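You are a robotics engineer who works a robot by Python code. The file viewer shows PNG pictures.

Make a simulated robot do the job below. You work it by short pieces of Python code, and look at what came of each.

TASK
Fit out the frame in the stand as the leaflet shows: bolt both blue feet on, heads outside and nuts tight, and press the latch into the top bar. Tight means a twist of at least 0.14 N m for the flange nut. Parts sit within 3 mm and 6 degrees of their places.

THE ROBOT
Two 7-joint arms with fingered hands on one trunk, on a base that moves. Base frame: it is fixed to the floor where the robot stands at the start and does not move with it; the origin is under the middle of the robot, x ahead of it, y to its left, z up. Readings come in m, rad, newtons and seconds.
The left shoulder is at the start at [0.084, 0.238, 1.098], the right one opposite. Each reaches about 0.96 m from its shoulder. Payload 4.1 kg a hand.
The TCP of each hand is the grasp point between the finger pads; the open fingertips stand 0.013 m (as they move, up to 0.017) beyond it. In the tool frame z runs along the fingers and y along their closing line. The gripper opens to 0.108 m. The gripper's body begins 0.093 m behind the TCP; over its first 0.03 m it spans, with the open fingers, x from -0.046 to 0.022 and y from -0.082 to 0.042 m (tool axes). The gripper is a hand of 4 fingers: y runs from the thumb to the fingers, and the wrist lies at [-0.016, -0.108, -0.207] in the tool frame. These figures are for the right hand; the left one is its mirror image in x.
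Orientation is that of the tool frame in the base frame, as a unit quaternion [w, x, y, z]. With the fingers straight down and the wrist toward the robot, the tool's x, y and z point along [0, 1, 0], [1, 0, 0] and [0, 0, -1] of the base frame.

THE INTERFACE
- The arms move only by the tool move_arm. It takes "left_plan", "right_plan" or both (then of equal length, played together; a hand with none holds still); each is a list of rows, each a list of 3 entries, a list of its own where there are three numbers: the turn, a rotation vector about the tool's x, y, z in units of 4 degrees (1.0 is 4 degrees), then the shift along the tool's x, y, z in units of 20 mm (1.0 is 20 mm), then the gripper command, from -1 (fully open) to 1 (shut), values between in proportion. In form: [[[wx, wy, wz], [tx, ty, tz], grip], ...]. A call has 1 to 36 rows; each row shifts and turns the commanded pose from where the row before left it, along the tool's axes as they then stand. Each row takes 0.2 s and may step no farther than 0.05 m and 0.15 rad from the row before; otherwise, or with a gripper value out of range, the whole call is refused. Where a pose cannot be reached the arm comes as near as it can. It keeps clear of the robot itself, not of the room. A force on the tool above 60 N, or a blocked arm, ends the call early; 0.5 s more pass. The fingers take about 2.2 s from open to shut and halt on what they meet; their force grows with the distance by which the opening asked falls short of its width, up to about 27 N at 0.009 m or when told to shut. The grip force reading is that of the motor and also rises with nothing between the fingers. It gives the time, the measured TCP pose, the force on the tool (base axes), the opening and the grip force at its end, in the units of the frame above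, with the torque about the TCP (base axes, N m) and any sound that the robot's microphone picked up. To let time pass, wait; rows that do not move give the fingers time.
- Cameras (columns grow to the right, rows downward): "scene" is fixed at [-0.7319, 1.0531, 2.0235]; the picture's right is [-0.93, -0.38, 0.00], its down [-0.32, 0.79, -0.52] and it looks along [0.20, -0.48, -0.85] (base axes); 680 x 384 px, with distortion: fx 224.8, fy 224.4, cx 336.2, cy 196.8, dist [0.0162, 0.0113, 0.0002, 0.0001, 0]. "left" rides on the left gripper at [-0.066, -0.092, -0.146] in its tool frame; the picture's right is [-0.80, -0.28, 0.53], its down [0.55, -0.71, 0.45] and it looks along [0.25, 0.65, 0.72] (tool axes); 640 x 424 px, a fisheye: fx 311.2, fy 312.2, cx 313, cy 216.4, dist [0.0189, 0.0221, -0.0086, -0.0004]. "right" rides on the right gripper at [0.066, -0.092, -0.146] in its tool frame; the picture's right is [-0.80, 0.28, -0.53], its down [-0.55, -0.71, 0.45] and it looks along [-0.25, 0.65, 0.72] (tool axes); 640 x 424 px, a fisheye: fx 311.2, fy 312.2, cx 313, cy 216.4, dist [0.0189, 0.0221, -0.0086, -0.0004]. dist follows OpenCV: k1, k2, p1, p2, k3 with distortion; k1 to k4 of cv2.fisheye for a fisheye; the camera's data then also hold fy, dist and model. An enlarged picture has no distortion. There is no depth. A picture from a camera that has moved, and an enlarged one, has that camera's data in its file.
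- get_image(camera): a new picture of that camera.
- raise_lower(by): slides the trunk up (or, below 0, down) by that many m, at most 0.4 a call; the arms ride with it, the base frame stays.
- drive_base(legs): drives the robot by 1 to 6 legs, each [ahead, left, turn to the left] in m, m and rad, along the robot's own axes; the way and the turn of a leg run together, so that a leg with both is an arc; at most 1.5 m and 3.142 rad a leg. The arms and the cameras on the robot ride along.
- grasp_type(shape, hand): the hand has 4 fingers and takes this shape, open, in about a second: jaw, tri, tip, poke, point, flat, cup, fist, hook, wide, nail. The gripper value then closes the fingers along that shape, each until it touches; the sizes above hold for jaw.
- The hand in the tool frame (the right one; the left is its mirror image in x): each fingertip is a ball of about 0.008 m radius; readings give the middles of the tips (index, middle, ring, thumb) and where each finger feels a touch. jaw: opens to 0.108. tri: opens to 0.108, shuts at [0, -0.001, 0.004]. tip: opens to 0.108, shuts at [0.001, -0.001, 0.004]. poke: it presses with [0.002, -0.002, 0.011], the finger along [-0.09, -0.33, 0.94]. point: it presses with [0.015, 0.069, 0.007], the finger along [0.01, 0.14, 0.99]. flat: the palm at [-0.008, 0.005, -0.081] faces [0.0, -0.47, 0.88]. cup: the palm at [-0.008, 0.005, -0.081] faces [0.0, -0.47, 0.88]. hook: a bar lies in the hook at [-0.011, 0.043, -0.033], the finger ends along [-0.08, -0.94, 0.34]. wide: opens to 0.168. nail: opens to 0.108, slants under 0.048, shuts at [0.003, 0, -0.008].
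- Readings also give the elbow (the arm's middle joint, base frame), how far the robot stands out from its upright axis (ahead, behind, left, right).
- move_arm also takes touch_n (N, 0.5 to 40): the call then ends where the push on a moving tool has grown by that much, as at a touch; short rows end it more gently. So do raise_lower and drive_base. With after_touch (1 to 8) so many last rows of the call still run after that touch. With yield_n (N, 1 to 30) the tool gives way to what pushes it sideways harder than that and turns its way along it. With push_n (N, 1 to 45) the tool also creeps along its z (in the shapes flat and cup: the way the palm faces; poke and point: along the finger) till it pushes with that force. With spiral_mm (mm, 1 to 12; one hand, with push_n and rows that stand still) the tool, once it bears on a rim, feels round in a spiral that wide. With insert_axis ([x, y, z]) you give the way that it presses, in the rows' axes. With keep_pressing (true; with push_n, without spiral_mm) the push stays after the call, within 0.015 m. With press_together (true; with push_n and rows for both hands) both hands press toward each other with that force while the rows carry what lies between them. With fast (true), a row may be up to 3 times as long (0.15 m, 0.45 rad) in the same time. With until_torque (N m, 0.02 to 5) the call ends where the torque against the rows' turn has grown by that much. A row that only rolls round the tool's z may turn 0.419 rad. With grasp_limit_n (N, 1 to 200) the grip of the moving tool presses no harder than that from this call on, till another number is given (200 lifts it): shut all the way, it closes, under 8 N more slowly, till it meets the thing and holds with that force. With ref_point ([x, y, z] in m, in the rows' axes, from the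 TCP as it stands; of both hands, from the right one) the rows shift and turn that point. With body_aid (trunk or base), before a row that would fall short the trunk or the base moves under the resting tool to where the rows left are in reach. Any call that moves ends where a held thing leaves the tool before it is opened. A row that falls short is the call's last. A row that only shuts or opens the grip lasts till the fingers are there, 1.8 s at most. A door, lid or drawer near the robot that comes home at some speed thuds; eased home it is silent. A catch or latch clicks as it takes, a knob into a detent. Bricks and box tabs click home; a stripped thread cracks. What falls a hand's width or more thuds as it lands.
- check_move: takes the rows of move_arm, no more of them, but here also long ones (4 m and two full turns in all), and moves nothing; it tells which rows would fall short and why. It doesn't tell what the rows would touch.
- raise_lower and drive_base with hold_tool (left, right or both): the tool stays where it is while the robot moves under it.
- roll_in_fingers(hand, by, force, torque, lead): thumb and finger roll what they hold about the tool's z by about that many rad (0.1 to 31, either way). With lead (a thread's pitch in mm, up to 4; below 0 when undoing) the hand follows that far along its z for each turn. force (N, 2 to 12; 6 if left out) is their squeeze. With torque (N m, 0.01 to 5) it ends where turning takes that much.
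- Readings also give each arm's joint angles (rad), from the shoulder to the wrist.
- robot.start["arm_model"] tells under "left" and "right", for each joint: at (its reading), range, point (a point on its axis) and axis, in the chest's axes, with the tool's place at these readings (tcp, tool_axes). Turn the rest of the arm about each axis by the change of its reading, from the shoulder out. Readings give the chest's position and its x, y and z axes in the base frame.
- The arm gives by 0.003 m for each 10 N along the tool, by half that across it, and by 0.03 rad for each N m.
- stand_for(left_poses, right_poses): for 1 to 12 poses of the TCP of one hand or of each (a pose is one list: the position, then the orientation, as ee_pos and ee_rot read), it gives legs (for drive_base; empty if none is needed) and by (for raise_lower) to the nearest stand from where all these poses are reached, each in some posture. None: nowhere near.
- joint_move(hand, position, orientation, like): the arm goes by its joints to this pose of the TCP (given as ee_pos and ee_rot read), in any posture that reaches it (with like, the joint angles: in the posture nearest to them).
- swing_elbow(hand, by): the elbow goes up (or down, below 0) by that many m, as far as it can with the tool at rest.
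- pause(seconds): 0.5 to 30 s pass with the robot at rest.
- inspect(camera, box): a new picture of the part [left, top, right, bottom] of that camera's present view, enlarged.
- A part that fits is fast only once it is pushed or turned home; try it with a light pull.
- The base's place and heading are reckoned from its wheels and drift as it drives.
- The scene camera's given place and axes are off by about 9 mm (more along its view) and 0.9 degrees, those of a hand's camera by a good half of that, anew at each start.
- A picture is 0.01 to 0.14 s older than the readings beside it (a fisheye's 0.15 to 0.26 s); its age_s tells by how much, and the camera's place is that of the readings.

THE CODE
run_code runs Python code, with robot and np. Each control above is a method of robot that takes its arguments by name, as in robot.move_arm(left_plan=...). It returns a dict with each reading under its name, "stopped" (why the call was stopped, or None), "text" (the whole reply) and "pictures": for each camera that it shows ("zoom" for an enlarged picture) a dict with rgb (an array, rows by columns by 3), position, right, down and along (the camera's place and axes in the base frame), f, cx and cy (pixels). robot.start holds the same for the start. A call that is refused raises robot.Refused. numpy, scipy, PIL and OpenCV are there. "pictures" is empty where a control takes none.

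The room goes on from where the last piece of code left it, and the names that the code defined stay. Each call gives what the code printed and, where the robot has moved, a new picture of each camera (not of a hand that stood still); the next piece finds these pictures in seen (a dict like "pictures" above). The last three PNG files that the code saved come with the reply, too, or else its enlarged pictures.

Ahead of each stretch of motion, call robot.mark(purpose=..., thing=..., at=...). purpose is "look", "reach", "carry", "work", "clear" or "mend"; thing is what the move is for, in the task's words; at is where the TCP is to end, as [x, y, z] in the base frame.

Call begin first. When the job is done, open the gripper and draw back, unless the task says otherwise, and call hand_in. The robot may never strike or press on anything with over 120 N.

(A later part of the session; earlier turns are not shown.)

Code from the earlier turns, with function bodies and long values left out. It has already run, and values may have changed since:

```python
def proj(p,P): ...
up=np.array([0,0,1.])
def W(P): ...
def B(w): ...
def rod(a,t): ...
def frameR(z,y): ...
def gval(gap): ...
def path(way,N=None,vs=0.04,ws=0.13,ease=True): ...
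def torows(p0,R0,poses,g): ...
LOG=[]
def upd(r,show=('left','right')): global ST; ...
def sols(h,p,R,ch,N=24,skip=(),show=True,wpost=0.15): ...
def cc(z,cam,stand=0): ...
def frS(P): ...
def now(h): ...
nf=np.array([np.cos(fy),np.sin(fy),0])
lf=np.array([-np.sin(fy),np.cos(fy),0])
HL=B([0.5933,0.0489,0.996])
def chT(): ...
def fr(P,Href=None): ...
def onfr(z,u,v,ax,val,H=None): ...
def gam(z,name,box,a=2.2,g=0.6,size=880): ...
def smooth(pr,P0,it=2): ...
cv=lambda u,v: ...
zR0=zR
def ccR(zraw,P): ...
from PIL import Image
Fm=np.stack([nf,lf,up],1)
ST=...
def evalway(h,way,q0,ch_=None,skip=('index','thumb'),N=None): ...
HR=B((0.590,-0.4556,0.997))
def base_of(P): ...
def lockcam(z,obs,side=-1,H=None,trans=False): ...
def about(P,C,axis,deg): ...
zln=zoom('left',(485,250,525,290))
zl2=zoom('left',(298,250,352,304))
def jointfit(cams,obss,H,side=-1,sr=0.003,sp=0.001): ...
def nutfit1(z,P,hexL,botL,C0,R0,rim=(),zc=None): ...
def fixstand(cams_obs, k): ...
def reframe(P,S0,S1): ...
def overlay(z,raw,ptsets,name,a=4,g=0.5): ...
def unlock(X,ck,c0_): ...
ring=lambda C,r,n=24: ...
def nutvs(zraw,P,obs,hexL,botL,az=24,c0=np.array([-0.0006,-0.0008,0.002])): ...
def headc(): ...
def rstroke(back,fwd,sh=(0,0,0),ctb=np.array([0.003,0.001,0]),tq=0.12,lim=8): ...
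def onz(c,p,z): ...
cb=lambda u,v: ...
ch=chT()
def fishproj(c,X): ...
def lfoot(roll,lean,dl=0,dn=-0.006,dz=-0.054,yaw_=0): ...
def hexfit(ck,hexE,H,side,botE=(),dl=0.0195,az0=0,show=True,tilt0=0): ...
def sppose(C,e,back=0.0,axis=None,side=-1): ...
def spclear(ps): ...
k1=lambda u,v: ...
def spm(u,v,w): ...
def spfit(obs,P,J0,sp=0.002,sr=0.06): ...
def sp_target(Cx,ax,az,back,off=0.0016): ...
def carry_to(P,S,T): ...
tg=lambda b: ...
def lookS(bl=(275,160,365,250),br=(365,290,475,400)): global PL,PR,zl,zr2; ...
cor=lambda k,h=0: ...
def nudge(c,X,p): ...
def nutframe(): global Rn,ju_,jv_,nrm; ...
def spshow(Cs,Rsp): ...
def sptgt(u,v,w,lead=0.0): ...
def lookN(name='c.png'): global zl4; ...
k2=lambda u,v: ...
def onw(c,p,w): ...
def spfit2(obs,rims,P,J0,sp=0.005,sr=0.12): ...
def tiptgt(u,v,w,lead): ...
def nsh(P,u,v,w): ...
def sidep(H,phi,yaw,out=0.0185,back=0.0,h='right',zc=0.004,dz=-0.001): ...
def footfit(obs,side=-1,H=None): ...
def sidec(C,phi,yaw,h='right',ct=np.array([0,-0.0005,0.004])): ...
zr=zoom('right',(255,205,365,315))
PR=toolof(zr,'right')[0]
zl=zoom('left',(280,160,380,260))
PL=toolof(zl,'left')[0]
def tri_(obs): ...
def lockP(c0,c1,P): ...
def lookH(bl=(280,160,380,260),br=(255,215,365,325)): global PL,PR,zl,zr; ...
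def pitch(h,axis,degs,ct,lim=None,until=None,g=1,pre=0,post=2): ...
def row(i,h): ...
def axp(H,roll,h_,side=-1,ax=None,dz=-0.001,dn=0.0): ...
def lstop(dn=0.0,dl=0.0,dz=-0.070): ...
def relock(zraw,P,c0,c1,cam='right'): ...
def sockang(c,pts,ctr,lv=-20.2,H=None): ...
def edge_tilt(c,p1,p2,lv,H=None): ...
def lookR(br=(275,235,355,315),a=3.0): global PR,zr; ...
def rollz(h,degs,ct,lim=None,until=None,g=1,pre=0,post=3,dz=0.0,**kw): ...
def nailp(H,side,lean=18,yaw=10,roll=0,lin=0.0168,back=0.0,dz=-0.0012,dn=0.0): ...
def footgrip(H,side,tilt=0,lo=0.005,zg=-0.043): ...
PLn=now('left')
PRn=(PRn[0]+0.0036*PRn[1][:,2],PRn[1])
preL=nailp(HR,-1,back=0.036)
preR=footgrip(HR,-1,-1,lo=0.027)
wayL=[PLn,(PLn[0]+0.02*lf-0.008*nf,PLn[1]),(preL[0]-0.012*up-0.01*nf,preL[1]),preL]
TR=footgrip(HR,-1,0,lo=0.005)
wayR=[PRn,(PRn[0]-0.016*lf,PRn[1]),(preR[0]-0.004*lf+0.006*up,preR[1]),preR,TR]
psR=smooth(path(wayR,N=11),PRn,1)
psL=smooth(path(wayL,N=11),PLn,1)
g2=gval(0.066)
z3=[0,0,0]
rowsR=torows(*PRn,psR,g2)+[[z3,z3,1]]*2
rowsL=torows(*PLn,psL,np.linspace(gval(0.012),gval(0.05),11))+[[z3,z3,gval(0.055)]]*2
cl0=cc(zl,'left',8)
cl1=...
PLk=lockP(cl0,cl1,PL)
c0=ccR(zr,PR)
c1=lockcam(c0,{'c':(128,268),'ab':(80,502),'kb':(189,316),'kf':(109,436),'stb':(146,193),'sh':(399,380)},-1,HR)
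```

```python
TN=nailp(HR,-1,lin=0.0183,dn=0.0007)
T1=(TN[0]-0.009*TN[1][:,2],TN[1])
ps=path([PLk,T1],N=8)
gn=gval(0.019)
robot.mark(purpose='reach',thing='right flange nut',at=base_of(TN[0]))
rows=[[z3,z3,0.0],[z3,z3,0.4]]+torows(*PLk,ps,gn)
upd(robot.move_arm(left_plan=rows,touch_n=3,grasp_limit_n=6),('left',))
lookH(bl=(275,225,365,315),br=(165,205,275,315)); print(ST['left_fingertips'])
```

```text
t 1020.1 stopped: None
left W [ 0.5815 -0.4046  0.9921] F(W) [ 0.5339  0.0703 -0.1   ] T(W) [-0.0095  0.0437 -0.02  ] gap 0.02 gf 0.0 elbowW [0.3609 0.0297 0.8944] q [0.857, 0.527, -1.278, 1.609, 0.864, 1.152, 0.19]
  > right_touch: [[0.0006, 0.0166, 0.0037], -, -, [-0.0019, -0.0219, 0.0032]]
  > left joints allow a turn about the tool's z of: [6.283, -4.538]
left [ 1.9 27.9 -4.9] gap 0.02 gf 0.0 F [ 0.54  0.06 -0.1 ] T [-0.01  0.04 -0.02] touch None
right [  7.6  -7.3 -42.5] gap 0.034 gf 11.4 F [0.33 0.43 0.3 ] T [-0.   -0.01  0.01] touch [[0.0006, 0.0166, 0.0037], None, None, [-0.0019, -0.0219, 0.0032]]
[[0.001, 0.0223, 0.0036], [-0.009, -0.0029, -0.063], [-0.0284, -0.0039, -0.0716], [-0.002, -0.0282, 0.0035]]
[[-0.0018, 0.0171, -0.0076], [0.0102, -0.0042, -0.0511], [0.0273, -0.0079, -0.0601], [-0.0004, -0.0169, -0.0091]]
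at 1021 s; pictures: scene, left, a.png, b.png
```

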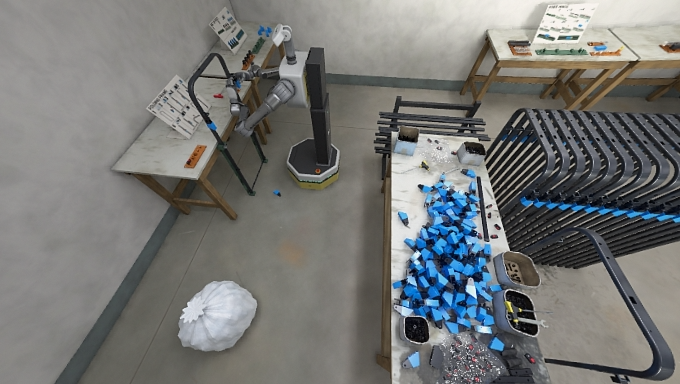

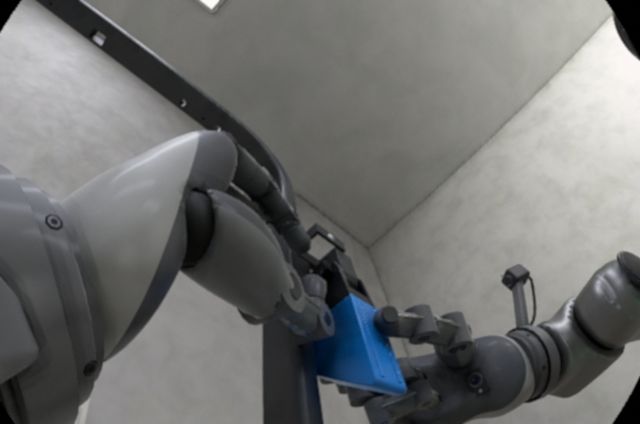

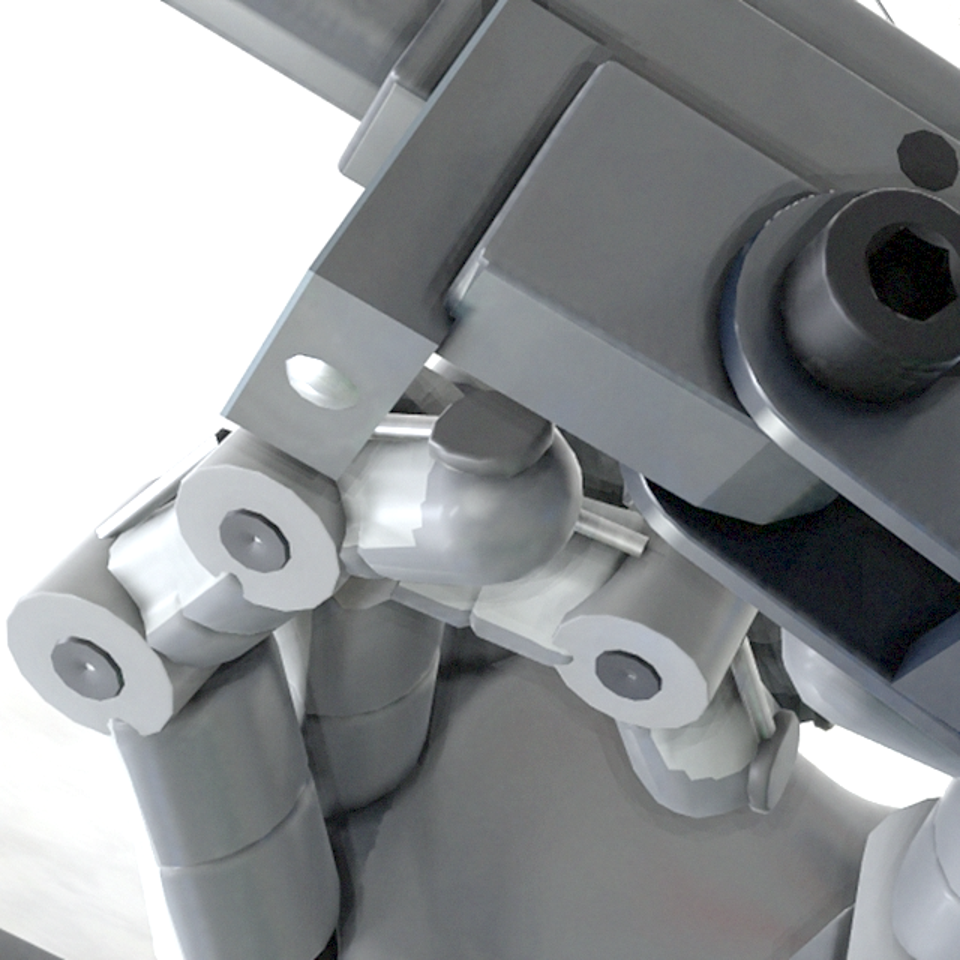

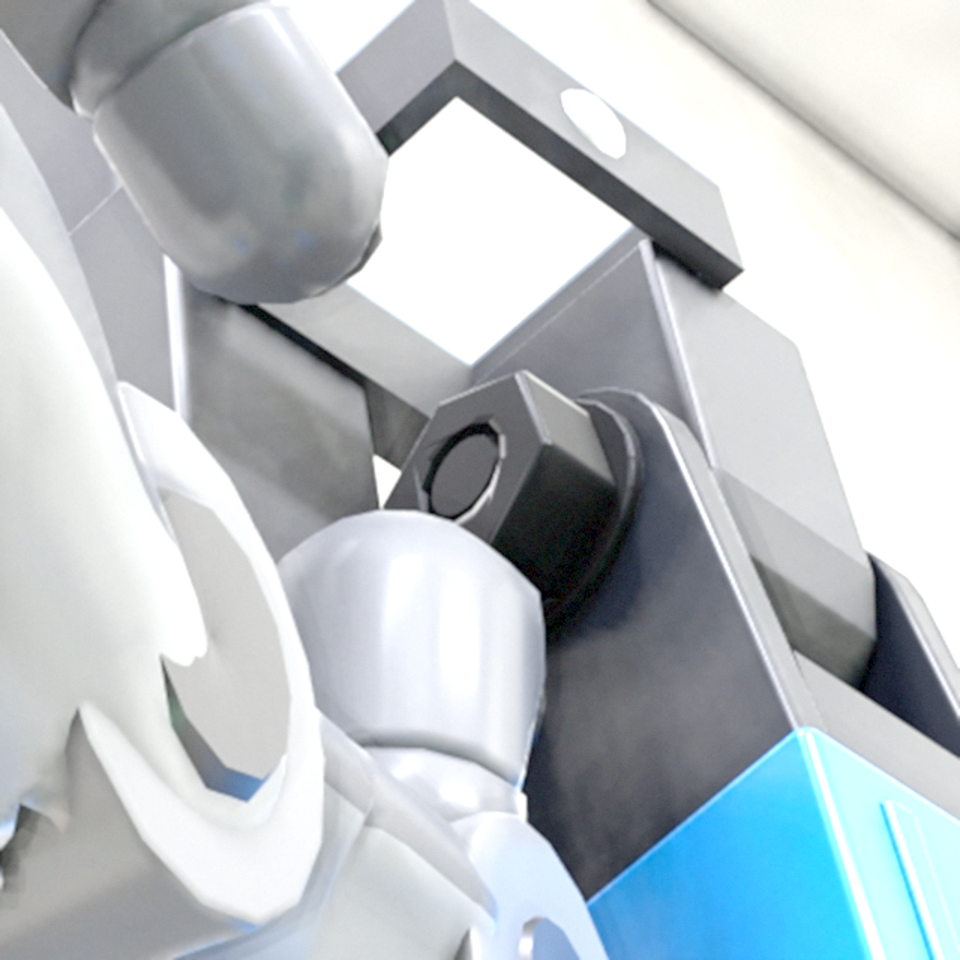

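```python
cl0=cc(zl,'left',8)
cl1=lockcam(cl0,{'ab':(744,270),'a':(719,187),'bb':(456,60),'kfi':(645,238)},-1,HR)
PLk=lockP(cl0,cl1,PL); print('left TCP',fr(PLk[0],HR))
for lv in (19.6,20.6,21.6):
    X=onfr(cl1,*cv(463,473),1,lv,HR); print(X.round(1),(PLk[1].T@(HR+Fm@X*1e-3-PLk[0])*1000).round(1))
c0=ccR(zr,PR); c1=lockcam(c0,{'a':(313,271),'b':(222,413),'ab':(437,346),'bb':(335,481),'kb':(609,62),'kf':(484,262),'sh':(927,160)},-1,HR)
ft=np.array(ST['left_fingertips']); print('ball',fr(PLk[0]+PLk[1]@ft[0],HR),(proj(c1,PLk[0]+PLk[1]@ft[0])+0.5)*1.5)
nb=fr(PLk[0]+PLk[1]@ft[0],HR)[0]
for nm,p,nn in [('ball',(490,497),nb),('dip',(256,540),nb-2.5-8),('diprim',(190,480),nb-2.5-8),('pip',(88,668),nb-5-8),('nail lead',(552,428),nb),('nail back',(432,440),nb)]:
    X=onfr(c1,*cv(*p),0,nn,HR); print(nm,X.round(1),(PLk[1].T@(HR+Fm@X*1e-3-PLk[0])*1000).round(1))
```

```text
res [0.06 0.29 0.14 0.27] rot [ 0.1  -0.09 -0.08] shift [-2.5 -0.1  0.2]
left TCP [ 1.6 27.2 -4.8]
[ 1.4 19.6  0.3] [-1.5  2.7  8.7]
[ 0.6 20.6 -1. ] [-2.1  1.7  7.2]
[-0.2 21.6 -2.4] [-2.7  0.8  5.7]
res [0.17 0.34 0.14 0.2  0.26 0.19 0.25] rot [-0.08  0.07  0.  ] shift [ 1.4 -0.5  1.2]
ball [-2.3 39.1  9.1] [[503.5505 506.016 ]]
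ball [-2.3 39.  10.5] [-1.8 18.3 -7. ]
dip [-12.8  44.4  24.3] [-11.3  33.7  -9.7]
diprim [-12.8  40.   31.1] [-12.   38.8  -3.5]
pip [-15.3  84.9  29.7] [ -6.8  51.1 -46.4]
nail lead [-2.3 22.3 10.6] [-4.7 13.4  8.7]
nail back [-2.3 34.9 17.2] [-2.5 23.5 -1.2]
at 1021 s; pictures: none, as the robot has not moved
```

```python
ch=chT() if False else ch
print(W(ch[0]) if isinstance(ch,tuple) else ch)
print('reversed pick'); S1=sols('right',B([0.735,-0.59,0.785]),frameR(-up,-nf),ch,N=40,skip=('index','thumb','fist'))
for e in (-25,0,25):
    R=rod(lf,np.radians(e))@frameR(lf,-up)
    print('left nut',e); sols('right',HL-0.020*lf-0.068*R[:,0],R,ch,N=30,skip=('index','thumb'))
    print('right nut',e); sols('right',HR+0.014*lf-0.068*R[:,0],R,ch,N=30,skip=('index','thumb'))
print('left hand on left foot')
for t in (-30,0,30):
    sols('left',*footgrip(HL,1,t),ch,N=20,skip=('index','thumb'))
```

```text
[ 0.0116 -0.3543  1.1044]
reversed pick
    none
left nut -25
    [ 1.66  0.2  -1.67  1.67  0.49 -0.49 -2.32] m 0.60 elbow [ 0.48 -0.51  1.14] (np.float64(0.052), 'fist', 'footL')
    [ 1.8   0.2  -1.84  1.62  0.26 -0.36 -1.93] m 0.60 elbow [ 0.47 -0.49  1.18] (np.float64(0.052), 'fist', 'footL')
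    [ 1.93  0.17 -1.98  1.54 -0.12 -0.24 -1.4 ] m 0.57 elbow [ 0.45 -0.47  1.22] (np.float64(0.052), 'fist', 'footL')
    [ 1.48  0.15 -1.24  1.37 -2.04  0.64 -0.12] m 0.55 elbow [ 0.47 -0.51  1.08] (np.float64(0.022), 'elbow', 'loopR')
right nut -25
    [ 0.71  1.21 -0.76  2.02 -1.3   0.7  -1.13] m 0.50 elbow [ 0.28 -0.92  1.03] (np.float64(0.029), 'fist', 'footR')
    [ 2.07  1.17 -2.37  2.07 -2.35 -0.3   0.35] m 0.20 elbow [ 0.34 -0.82  1.32] (np.float64(0.029), 'fist', 'footR')
    [ 0.4   0.64 -0.13  2.39  1.35 -1.42  2.45] m 0.12 elbow [ 0.26 -0.81  0.84] (np.float64(0.029), 'fist', 'footR')
    [ 0.6   1.17 -0.6   2.41  1.42 -0.79  2.56] m 0.11 elbow [ 0.26 -0.92  1.  ] (np.float64(0.029), 'fist', 'footR')
left nut 0
    [ 1.95  0.22 -1.92  1.55  0.42  0.06 -1.59] m 0.62 elbow [ 0.45 -0.49  1.24] (np.float64(0.058), 'elbow', 'legR')
    [ 1.78  0.22 -1.68  1.31 -0.79  0.33 -0.58] m 0.62 elbow [ 0.47 -0.5   1.18] (np.float64(0.025), 'elbow', 'legR')
    [ 1.63  0.19 -1.42  1.27 -1.22  0.53 -0.35] m 0.60 elbow [ 0.48 -0.51  1.13] (np.float64(0.018), 'elbow', 'legR')
    [ 2.3   0.04 -2.09  1.3  -2.3  -0.35  1.55] m 0.44 elbow [ 0.37 -0.39  1.32] (np.float64(0.057), 'wrist', 'top')
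right nut 0
    [ 0.79  1.15 -0.72  1.92 -1.09  1.02 -0.87] m 0.59 elbow [ 0.3  -0.9   1.03] (np.float64(0.043), 'palm', 'footR')
    [ 0.83  1.23 -0.64  2.3   1.94 -0.93  2.67] m 0.22 elbow [ 0.29 -0.92  1.06] (np.float64(0.043), 'palm', 'footR')
    [ 2.2  -0.15  2.54  1.9  -1.42 -1.94  0.47] m 0.03 elbow [ 0.4  -0.38  1.27] (np.float64(0.043), 'palm', 'footR')
    [ 2.27  1.03 -2.54  1.99 -2.57 -0.62  1.05] m 0.03 elbow [ 0.34 -0.76  1.38] (np.float64(0.043), 'palm', 'footR')
left nut 25
    [ 1.75  0.21 -1.65  1.21 -0.29  0.58 -0.73] m 0.61 elbow [ 0.47 -0.5   1.17] (np.float64(0.015), 'elbow', 'legR')
    [ 1.6   0.17 -1.38  1.13 -0.74  0.73 -0.48] m 0.57 elbow [ 0.48 -0.5   1.12] (np.float64(0.009), 'elbow', 'legR')
    [ 2.21  0.08 -2.01  1.15 -2.56 -0.67  2.09] m 0.30 elbow [ 0.4  -0.41  1.3 ] (np.float64(0.009), 'wrist', 'top')
    [ 1.4   0.09 -0.95  1.49  1.62 -0.95 -2.97] m 0.03 elbow [ 0.47 -0.5   1.05] (np.float64(0.031), 'wrist', 'top')
right nut 25
    [ 0.97  1.15 -0.89  1.78 -0.78  1.2  -0.7 ] m 0.73 elbow [ 0.34 -0.89  1.06] (np.float64(0.043), 'palm', 'footR')
    [ 1.01  1.2  -0.71  2.08  2.35 -1.13  2.78] m 0.22 elbow [ 0.33 -0.9   1.09] (np.float64(0.043), 'palm', 'footR')
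left hand on left foot
    [ 0.13  1.13  0.16  1.71  2.17 -1.09  1.01] m 0.69 elbow [0.14 0.23 0.95] (np.float64(0.023), 'fist', 'footL')
    [ 0.16  1.15 -0.12  1.39 -0.74  1.1  -2.57] m 0.43 elbow [0.15 0.23 0.95] (np.float64(0.023), 'fist', 'footL')
    [ 0.18  1.39 -0.13  1.66  2.53 -0.91  0.76] m 0.33 elbow [0.14 0.26 1.04] (np.float64(0.023), 'fist', 'footL')
    [ 1.75  0.65  2.53  1.34 -1.28 -1.98 -0.47] m 0.03 elbow [0.45 0.01 1.21] (np.float64(0.023), 'fist', 'footL')
    [ 0.18  0.94  0.24  1.59  2.27 -1.06  0.42] m 0.59 elbow [0.16 0.2  0.9 ] (np.float64(0.023), 'fist', 'footL')
    [ 0.46  1.46 -0.99  1.53  0.44  0.91  2.42] m 0.58 elbow [0.18 0.26 1.06] (np.float64(0.023), 'fist', 'footL')
    [ 0.72  1.51 -1.05  1.37 -2.79 -0.98 -0.43] m 0.07 elbow [0.2  0.25 1.11] (np.float64(0.023), 'fist', 'footL')
    [ 0.4   1.16 -0.68  1.27  0.28  1.13  2.13] m 0.87 elbow [0.21 0.22 0.96] (np.float64(0.029), 'fist', 'footL')
    [ 0.32  0.77  0.33  1.35  2.4  -1.24 -0.15] m 0.46 elbow [0.21 0.15 0.86] (np.float64(0.029), 'fist', 'footL')
    [ 0.46  0.46  0.75  1.42  1.93 -1.55  0.08] m 0.45 elbow [0.27 0.06 0.82] (np.float64(0.029), 'fist', 'footL')
    [ 0.64  1.31 -0.85  1.13 -2.74 -1.23 -0.86] m 0.12 elbow [0.24 0.23 1.04] (np.float64(0.029), 'fist', 'footL')
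at 1021 s; pictures: none, as the robot has not moved
```

```python
from scipy.spatial.transform import Rotation as Ro
def logP(i,h):
    L=LOG[i]; qv=L[h+'_ee_rot']; return frS((np.array(L[h+'_ee_pos']),Ro.from_quat([qv[1],qv[2],qv[3],qv[0]]).as_matrix()))
for i in (206,209,211,213,214,216,218,220,221,223,228):
    P=logP(i,'left'); print(i,LOG[i]['robot x, y, heading'],fr(P[0],HR),'y',W(P[1][:,1]).round(2),'z',W(P[1][:,2]).round(2),LOG[i]['left_shape'],np.round(np.array(LOG[i]['left_fingertips'])[[0,3]]*1000,1).tolist(),LOG[i].get('left_touch'))
print(ST['robot x, y, heading'])
```

```text
206 [0.0838, -0.3381, 0.288] [-98.3  27.4  16.8] y [-0.3   0.24  0.92] z [-0.24 -0.96  0.17] tip [[-1.1, 11.0, 5.0], [0.0, -13.9, 3.0]] [[-0.0018, 0.0058, 0.005], None, None, [0.0018, -0.0086, 0.0027]]
209 [0.0838, -0.3381, 0.287] [ 0.6 33.4  0.1] y [-0.    0.07  1.  ] z [ 0.03 -1.    0.07] tip [[-1.1, 11.0, 5.0], [-0.4, -15.6, 2.4]] [[-0.0013, 0.0046, 0.0053], None, None, [0.0004, -0.0078, 0.0036]]
211 [0.0838, -0.3381, 0.288] [ 2.  29.5 -0.6] y [-0.    0.07  1.  ] z [ 0.03 -1.    0.07] tip [[-0.5, 10.7, 4.1], [-0.1, -15.2, 2.7]] [[-0.0004, 0.005, 0.0042], None, None, [0.0, -0.0083, 0.0047]]
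213 [0.0838, -0.3381, 0.288] [ 1.2 29.7 -0.6] y [-0.    0.08  1.  ] z [ 0.03 -1.    0.08] tip [[-0.8, 10.7, 4.1], [-0.1, -15.2, 2.7]] [[-0.0018, 0.0099, 0.0033], None, None, [0.0001, -0.0091, 0.0047]]
214 [0.0838, -0.3381, 0.287] [-0.4 28.6 -0.6] y [-0.    0.08  1.  ] z [ 0.03 -1.    0.08] tip [[-0.8, 10.7, 4.1], [-0.1, -15.2, 2.7]] [[-0.0021, 0.0107, 0.0027], None, None, [0.0003, -0.0087, 0.0041]]
216 [0.0838, -0.3381, 0.287] [-0.3 28.7 -0.4] y [-0.    0.08  1.  ] z [ 0.03 -1.    0.08] tip [[-0.8, 10.7, 4.1], [-0.1, -15.2, 2.7]] [[-0.0013, 0.01, 0.0026], None, None, [-0.0002, -0.0088, 0.0038]]
218 [0.0838, -0.3381, 0.288] [ 1.  28.3 -1.4] y [-0.    0.17  0.99] z [ 0.03 -0.98  0.17] tip [[-1.2, 11.0, 5.2], [-0.1, -15.2, 2.7]] [[-0.001, 0.0053, 0.0034], None, None, [-0.0017, -0.0127, 0.0086]]
220 [0.0837, -0.3381, 0.287] [ 1.1 28.3 -0.9] y [-0.    0.18  0.98] z [ 0.03 -0.98  0.18] tip [[-0.6, 11.3, 4.1], [0.1, -13.8, 3.2]] [[-0.0013, 0.006, 0.0054], None, None, [-0.0008, -0.0122, 0.0077]]
221 [0.0838, -0.3381, 0.287] [ 1.2 28.7 -1.2] y [-0.    0.18  0.98] z [ 0.03 -0.98  0.18] tip [[-2.7, 5.8, 3.0], [-1.6, -12.2, 2.8]] [[-0.0001, 0.0052, 0.0103], None, None, [-0.0026, -0.0079, 0.0082]]
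223 [0.0838, -0.3381, 0.288] [ 0.6 28.9 -0.9] y [-0.    0.18  0.98] z [ 0.03 -0.98  0.18] tip [[-1.6, 5.1, 3.2], [-0.6, -11.2, 2.7]] [[-0.0018, 0.0053, 0.0109], None, None, [0.0, -0.0059, 0.0067]]
228 [0.0837, -0.338, 0.287] [ 0.5 28.7 -1.1] y [-0.    0.18  0.98] z [ 0.04 -0.98  0.18] tip [[-1.6, 5.1, 3.2], [-1.4, -10.9, 2.2]] [[-0.0024, 0.0038, 0.0093], None, None, [0.0004, -0.0064, 0.0068]]
[0.0838, -0.3381, 0.288]
at 1021 s; pictures: none, as the robot has not moved
```

```python
for i,L in enumerate(LOG):
    for h in ('left','right'):
        t=L.get(h+'_touch')
        if t and t[0] and t[3] and L.get(h+'_shape')=='nail':
            d=np.array(t[0])-np.array(t[3]); ft=np.array(L[h+'_fingertips'])
            print(i,L['t'],h[0],'touch dist %.1f'%(np.linalg.norm(d[:2])*1e3),'z %.1f %.1f'%(t[0][2]*1e3,t[3][2]*1e3),'d %.1f'%(1000*np.linalg.norm((ft[0]-ft[3])[:2])),L.get(h+'_grip_force'),W(L[h+'_ee_pos']).round(2))
keys=['zN','zO','zL2','zr1','zr2','zsr','zsc','zH','zK','zA2','zC','zF1','zS','zF2','zF3','zG0','zG1','zG2','zG3','zLc','zR0','zB_','zC_','zl2','zq0','zr0','zq1','zc2','zLb','zLf','zRl','zlF','zl3','zrn','zln','zl0']
from PIL import ImageDraw
M=Image.new('RGB',(1800,1800))
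for i,k in enumerate(keys):
    z_=globals()[k]; a=np.clip(z_['rgb'].astype(float)/255*1.8,0,1)**0.65
    im=Image.fromarray((a*255).astype(np.uint8)).resize((300,300)); ImageDraw.Draw(im).text((5,5),k,fill=(255,0,0)); M.paste(im,(300*(i%6),300*(i//6)))
M.save('a.png')
```

```text
16 42.9 l touch dist 12.2 z -1.2 -2.5 d 22.2 5.0 [0.74 0.22 0.8 ]
42 120.9 r touch dist 14.7 z -5.1 -5.6 d 26.5 5.1 [0.74 0.12 0.77]
43 122.1 r touch dist 12.1 z -1.1 -0.9 d 23.2 3.4 [0.74 0.12 0.79]
44 123.0 r touch dist 12.5 z -0.9 -1.0 d 23.2 2.5 [0.74 0.12 0.79]
64 172.5 r touch dist 13.8 z -7.6 -5.9 d 23.9 5.3 [ 0.65 -0.95  0.  ]
65 173.1 r touch dist 12.0 z -2.3 -2.3 d 23.3 4.7 [ 0.65 -0.95  0.01]
66 175.1 r touch dist 11.7 z -4.0 -1.9 d 23.5 4.9 [ 0.65 -0.95  0.01]
67 179.1 r touch dist 12.9 z -3.4 -0.5 d 23.1 5.2 [ 0.65 -0.95  0.01]
68 179.7 r touch dist 12.5 z -5.1 -1.3 d 24.3 1.5 [ 0.65 -0.95  0.01]
69 182.7 r touch dist 12.2 z -5.2 -0.8 d 24.7 1.4 [ 0.65 -0.95  0.01]
70 185.7 r touch dist 13.0 z -4.6 -0.8 d 24.7 1.5 [ 0.65 -0.95  0.01]
71 189.4 r touch dist 11.7 z -4.8 -0.7 d 24.7 1.6 [ 0.5  -0.85  0.12]
72 194.2 r touch dist 13.2 z -5.1 -0.3 d 24.7 1.2 [ 0.42 -0.09  0.12]
73 197.4 r touch dist 13.9 z -5.1 0.8 d 21.8 1.9 [ 0.51 -0.11  0.34]
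79 210.9 r touch dist 16.0 z -7.1 -2.4 d 26.2 4.7 [ 0.48 -0.12 -0.  ]
80 211.6 r touch dist 12.7 z -6.4 -6.1 d 24.2 5.0 [ 0.48 -0.13  0.01]
81 212.5 r touch dist 13.0 z -6.1 -6.0 d 24.2 3.3 [ 0.48 -0.13  0.04]
82 217.9 r touch dist 13.0 z -4.9 -7.2 d 24.2 2.9 [ 0.48 -0.13  0.44]
83 219.8 r touch dist 12.1 z -5.3 -7.2 d 24.2 2.9 [ 0.51 -0.03  0.44]
87 230.4 r touch dist 14.6 z -6.0 -4.8 d 23.3 4.2 [0.72 0.17 0.77]
88 231.7 r touch dist 12.6 z -0.2 -1.1 d 21.0 2.9 [0.72 0.16 0.79]
89 233.1 r touch dist 14.2 z 0.7 -0.1 d 22.1 3.2 [0.72 0.15 0.79]
96 269.2 l touch dist 14.4 z -4.1 -6.2 d 27.5 5.0 [0.68 0.13 0.  ]
97 270.7 l touch dist 14.3 z -1.0 -1.3 d 22.9 5.1 [0.68 0.14 0.02]
98 280.4 l touch dist 12.8 z -0.3 -0.9 d 23.1 5.2 [0.53 0.22 0.18]
99 288.1 l touch dist 12.6 z -0.5 -1.2 d 22.7 5.4 [0.53 0.22 0.58]
100 289.1 l touch dist 13.1 z 0.8 -0.8 d 22.3 4.9 [0.53 0.22 0.58]
101 296.3 l touch dist 13.2 z -0.2 -0.7 d 22.3 5.2 [0.5  0.02 1.  ]
102 298.0 l touch dist 12.0 z -0.4 -1.5 d 22.3 4.6 [0.5  0.02 1.  ]
103 299.9 l touch dist 13.9 z -1.6 -1.3 d 20.5 4.9 [0.5  0.02 1.  ]
104 300.8 l touch dist 13.3 z -2.1 -0.6 d 19.1 5.0 [0.5  0.02 1.  ]
105 305.5 l touch dist 12.6 z -1.7 -0.9 d 20.9 5.1 [0.57 0.08 0.99]
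106 308.0 l touch dist 10.9 z -2.0 -1.9 d 21.1 4.9 [0.57 0.08 0.99]
107 311.6 l touch dist 13.4 z -0.1 -0.2 d 21.8 4.6 [0.58 0.08 1.  ]
108 312.9 l touch dist 13.8 z 0.5 -0.5 d 20.5 5.5 [0.58 0.08 1.  ]
111 331.9 l touch dist 12.7 z -4.3 -1.3 d 20.9 3.6 [0.57 0.08 0.99]
112 333.4 l touch dist 12.2 z -0.6 0.5 d 19.9 3.9 [0.57 0.08 1.  ]
113 334.1 l touch dist 12.8 z 0.1 -0.8 d 21.1 4.3 [0.57 0.08 0.99]
114 337.2 l touch dist 12.5 z -5.8 -4.3 d 22.6 4.5 [0.57 0.07 0.99]
115 340.3 l touch dist 12.6 z -1.1 -0.9 d 21.3 10.3 [0.57 0.08 1.  ]
116 342.8 l touch dist 12.2 z -1.2 -1.6 d 21.3 9.7 [0.57 0.08 1.  ]
119 356.9 l touch dist 12.2 z -2.9 -2.8 d 21.6 5.0 [0.58 0.08 1.  ]
120 359.3 l touch dist 13.3 z -2.8 -3.7 d 21.5 5.1 [0.57 0.08 0.99]
121 366.4 l touch dist 10.2 z -2.3 -3.1 d 20.8 4.5 [0.57 0.08 0.99]
122 370.6 l touch dist 12.8 z -2.3 -2.3 d 21.1 5.0 [0.57 0.08 0.99]
123 371.1 l touch dist 11.7 z -2.6 -2.5 d 19.5 4.7 [0.58 0.08 0.99]
124 377.8 l touch dist 14.7 z -7.2 -7.4 d 23.5 8.1 [0.57 0.07 0.99]
125 377.8 l touch dist 14.7 z -7.2 -7.4 d 23.5 8.1 [0.57 0.07 0.99]
126 379.0 l touch dist 13.7 z -7.4 -5.9 d 22.9 7.8 [0.57 0.07 0.99]
127 379.7 l touch dist 12.9 z -6.7 -7.0 d 22.9 7.9 [0.57 0.07 0.99]
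128 383.8 l touch dist 12.9 z -2.3 -7.7 d 22.8 7.9 [0.57 0.07 0.99]
134 398.3 l touch dist 13.9 z -3.2 -3.4 d 21.3 5.0 [0.57 0.08 0.99]
135 402.3 l touch dist 10.8 z -3.6 -2.3 d 20.7 5.3 [0.57 0.08 0.99]
136 409.1 l touch dist 12.5 z -3.1 -1.6 d 21.6 12.1 [0.57 0.08 0.99]
137 413.2 l touch dist 11.0 z -1.7 -1.8 d 19.9 11.9 [0.57 0.08 0.99]
138 419.9 l touch dist 13.1 z -4.0 -2.9 d 22.6 5.3 [0.57 0.08 0.99]
139 425.1 l touch dist 13.5 z -2.0 -1.1 d 22.9 4.9 [0.57 0.08 0.99]
140 429.8 l touch dist 10.9 z 0.9 0.1 d 20.1 20.7 [0.57 0.08 1.  ]
141 432.3 l touch dist 13.1 z 0.1 0.1 d 20.3 26.9 [0.57 0.08 1.  ]
142 434.2 l touch dist 11.7 z 1.1 0.8 d 20.3 27.0 [0.57 0.08 1.  ]
152 453.8 l touch dist 12.8 z 0.6 0.0 d 21.6 9.7 [0.57 0.08 0.99]
153 455.2 l touch dist 13.1 z -0.7 -0.6 d 20.7 21.4 [0.57 0.08 0.99]
154 456.7 l touch dist 13.9 z 0.9 -0.6 d 21.6 13.5 [0.57 0.08 1.  ]
155 458.9 l touch dist 12.9 z -0.1 0.1 d 21.3 26.8 [0.57 0.08 1.  ]
156 460.1 l touch dist 12.8 z 0.2 0.1 d 19.4 27.5 [0.57 0.08 1.  ]
157 463.5 l touch dist 10.2 z 1.1 -0.3 d 17.7 27.4 [0.58 0.08 0.99]
169 483.0 l touch dist 12.4 z -0.6 -0.1 d 20.6 11.5 [0.58 0.08 1.  ]
170 484.1 l touch dist 12.2 z 1.3 1.3 d 21.2 20.6 [0.58 0.08 1.  ]
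171 485.0 l touch dist 12.6 z 0.6 1.0 d 20.7 27.4 [0.58 0.08 1.  ]
172 486.1 l touch dist 12.4 z 0.7 1.2 d 20.6 26.9 [0.58 0.08 1.  ]
173 487.0 l touch dist 11.4 z 0.9 0.0 d 17.9 27.1 [0.58 0.08 1.  ]
200 595.3 r touch dist 15.5 z -3.4 -4.4 d 24.4 4.8 [0.72 0.18 0.77]
201 596.5 r touch dist 14.3 z -1.3 -0.6 d 23.0 5.2 [0.72 0.18 0.79]
202 601.1 r touch dist 14.5 z -1.2 -0.9 d 20.4 4.8 [0.47 0.02 1.01]
203 604.0 r touch dist 15.0 z -0.8 -0.8 d 20.4 4.5 [ 0.48 -0.41  1.01]
204 607.4 r touch dist 15.3 z -0.9 -1.3 d 20.4 5.0 [ 0.48 -0.42  1.01]
205 609.1 r touch dist 14.2 z -0.9 -1.0 d 20.4 4.9 [ 0.48 -0.42  1.01]
206 611.4 r touch dist 14.7 z -0.7 -0.7 d 20.4 5.6 [ 0.48 -0.42  1.01]
210 623.6 r touch dist 13.4 z -0.7 -0.5 d 21.5 3.8 [ 0.58 -0.45  0.99]
211 632.2 r touch dist 11.9 z 0.3 -0.4 d 19.9 7.5 [ 0.58 -0.45  0.99]
212 637.3 r touch dist 12.8 z -1.1 -1.0 d 19.9 4.8 [ 0.58 -0.45  0.99]
213 642.0 r touch dist 12.7 z 0.5 -0.3 d 21.1 7.6 [ 0.58 -0.45  0.99]
214 644.3 r touch dist 12.8 z -0.3 -0.5 d 20.2 3.7 [ 0.58 -0.45  0.99]
216 667.1 r touch dist 14.1 z 0.1 -1.7 d 21.4 4.0 [ 0.58 -0.45  0.99]
217 671.4 r touch dist 13.5 z -0.4 -0.5 d 18.7 7.5 [ 0.58 -0.45  0.99]
218 676.2 r touch dist 11.5 z -0.2 -0.5 d 19.9 7.7 [ 0.58 -0.45  0.99]
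219 683.2 r touch dist 12.7 z -1.2 -1.0 d 20.8 7.9 [ 0.58 -0.45  0.99]
220 687.6 r touch dist 12.8 z 0.0 -1.1 d 20.7 7.6 [ 0.58 -0.45  0.99]
221 701.6 r touch dist 13.9 z -4.6 -1.7 d 22.4 8.7 [ 0.58 -0.45  0.99]
222 705.9 r touch dist 12.0 z -1.4 -2.4 d 20.2 8.4 [ 0.58 -0.45  0.99]
223 711.4 r touch dist 11.4 z -2.3 -1.8 d 20.5 7.9 [ 0.58 -0.45  0.99]
225 723.1 r touch dist 13.0 z -2.6 -1.3 d 22.4 5.4 [ 0.58 -0.45  0.99]
226 727.4 r touch dist 11.1 z 0.0 0.0 d 19.5 8.8 [ 0.58 -0.45  0.99]
227 738.2 r touch dist 13.0 z -0.7 -0.8 d 20.9 4.7 [ 0.58 -0.45  0.99]
228 742.4 r touch dist 12.9 z 0.9 -0.1 d 21.9 9.1 [ 0.58 -0.45  0.99]
at 1021 s; pictures: a.png
```

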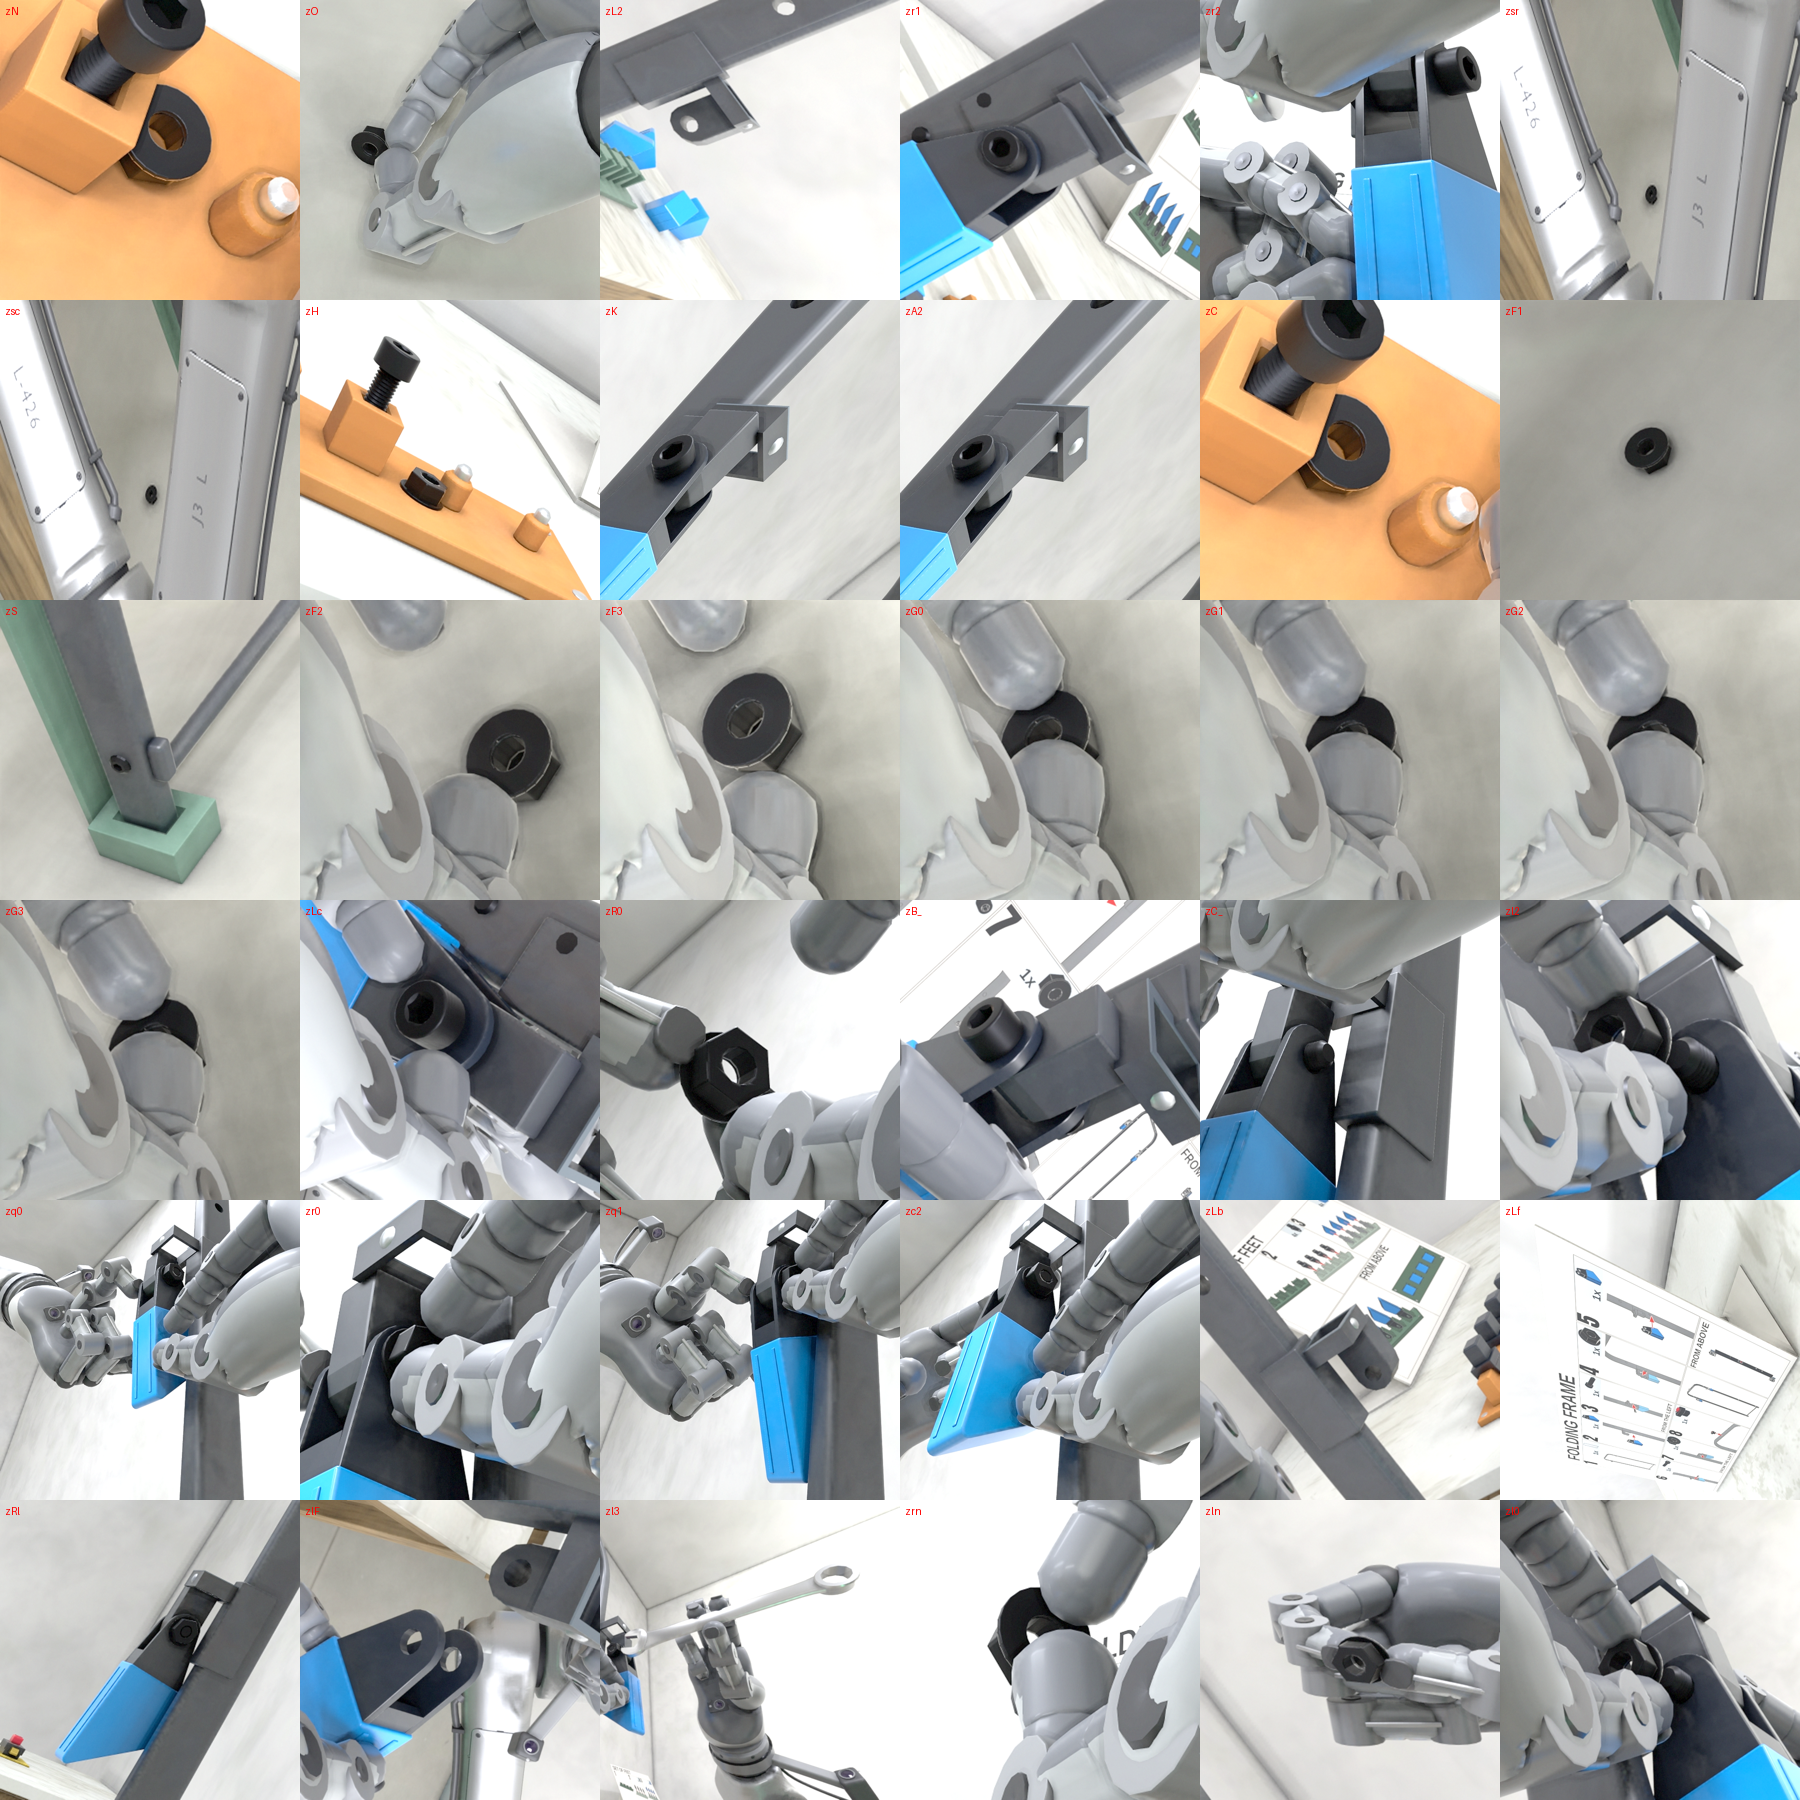

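```python
gam(zR0,'a.png',[80,200,440,560],a=3.5,g=0.55,size=960); gam(zln,'b.png',[180,220,400,440],a=2.5,g=0.55,size=960)
gam(zl2,'c.png',[100,140,420,460],a=3.5,g=0.55,size=960)
```

```text
at 1021 s; pictures: a.png, b.png, c.png
```

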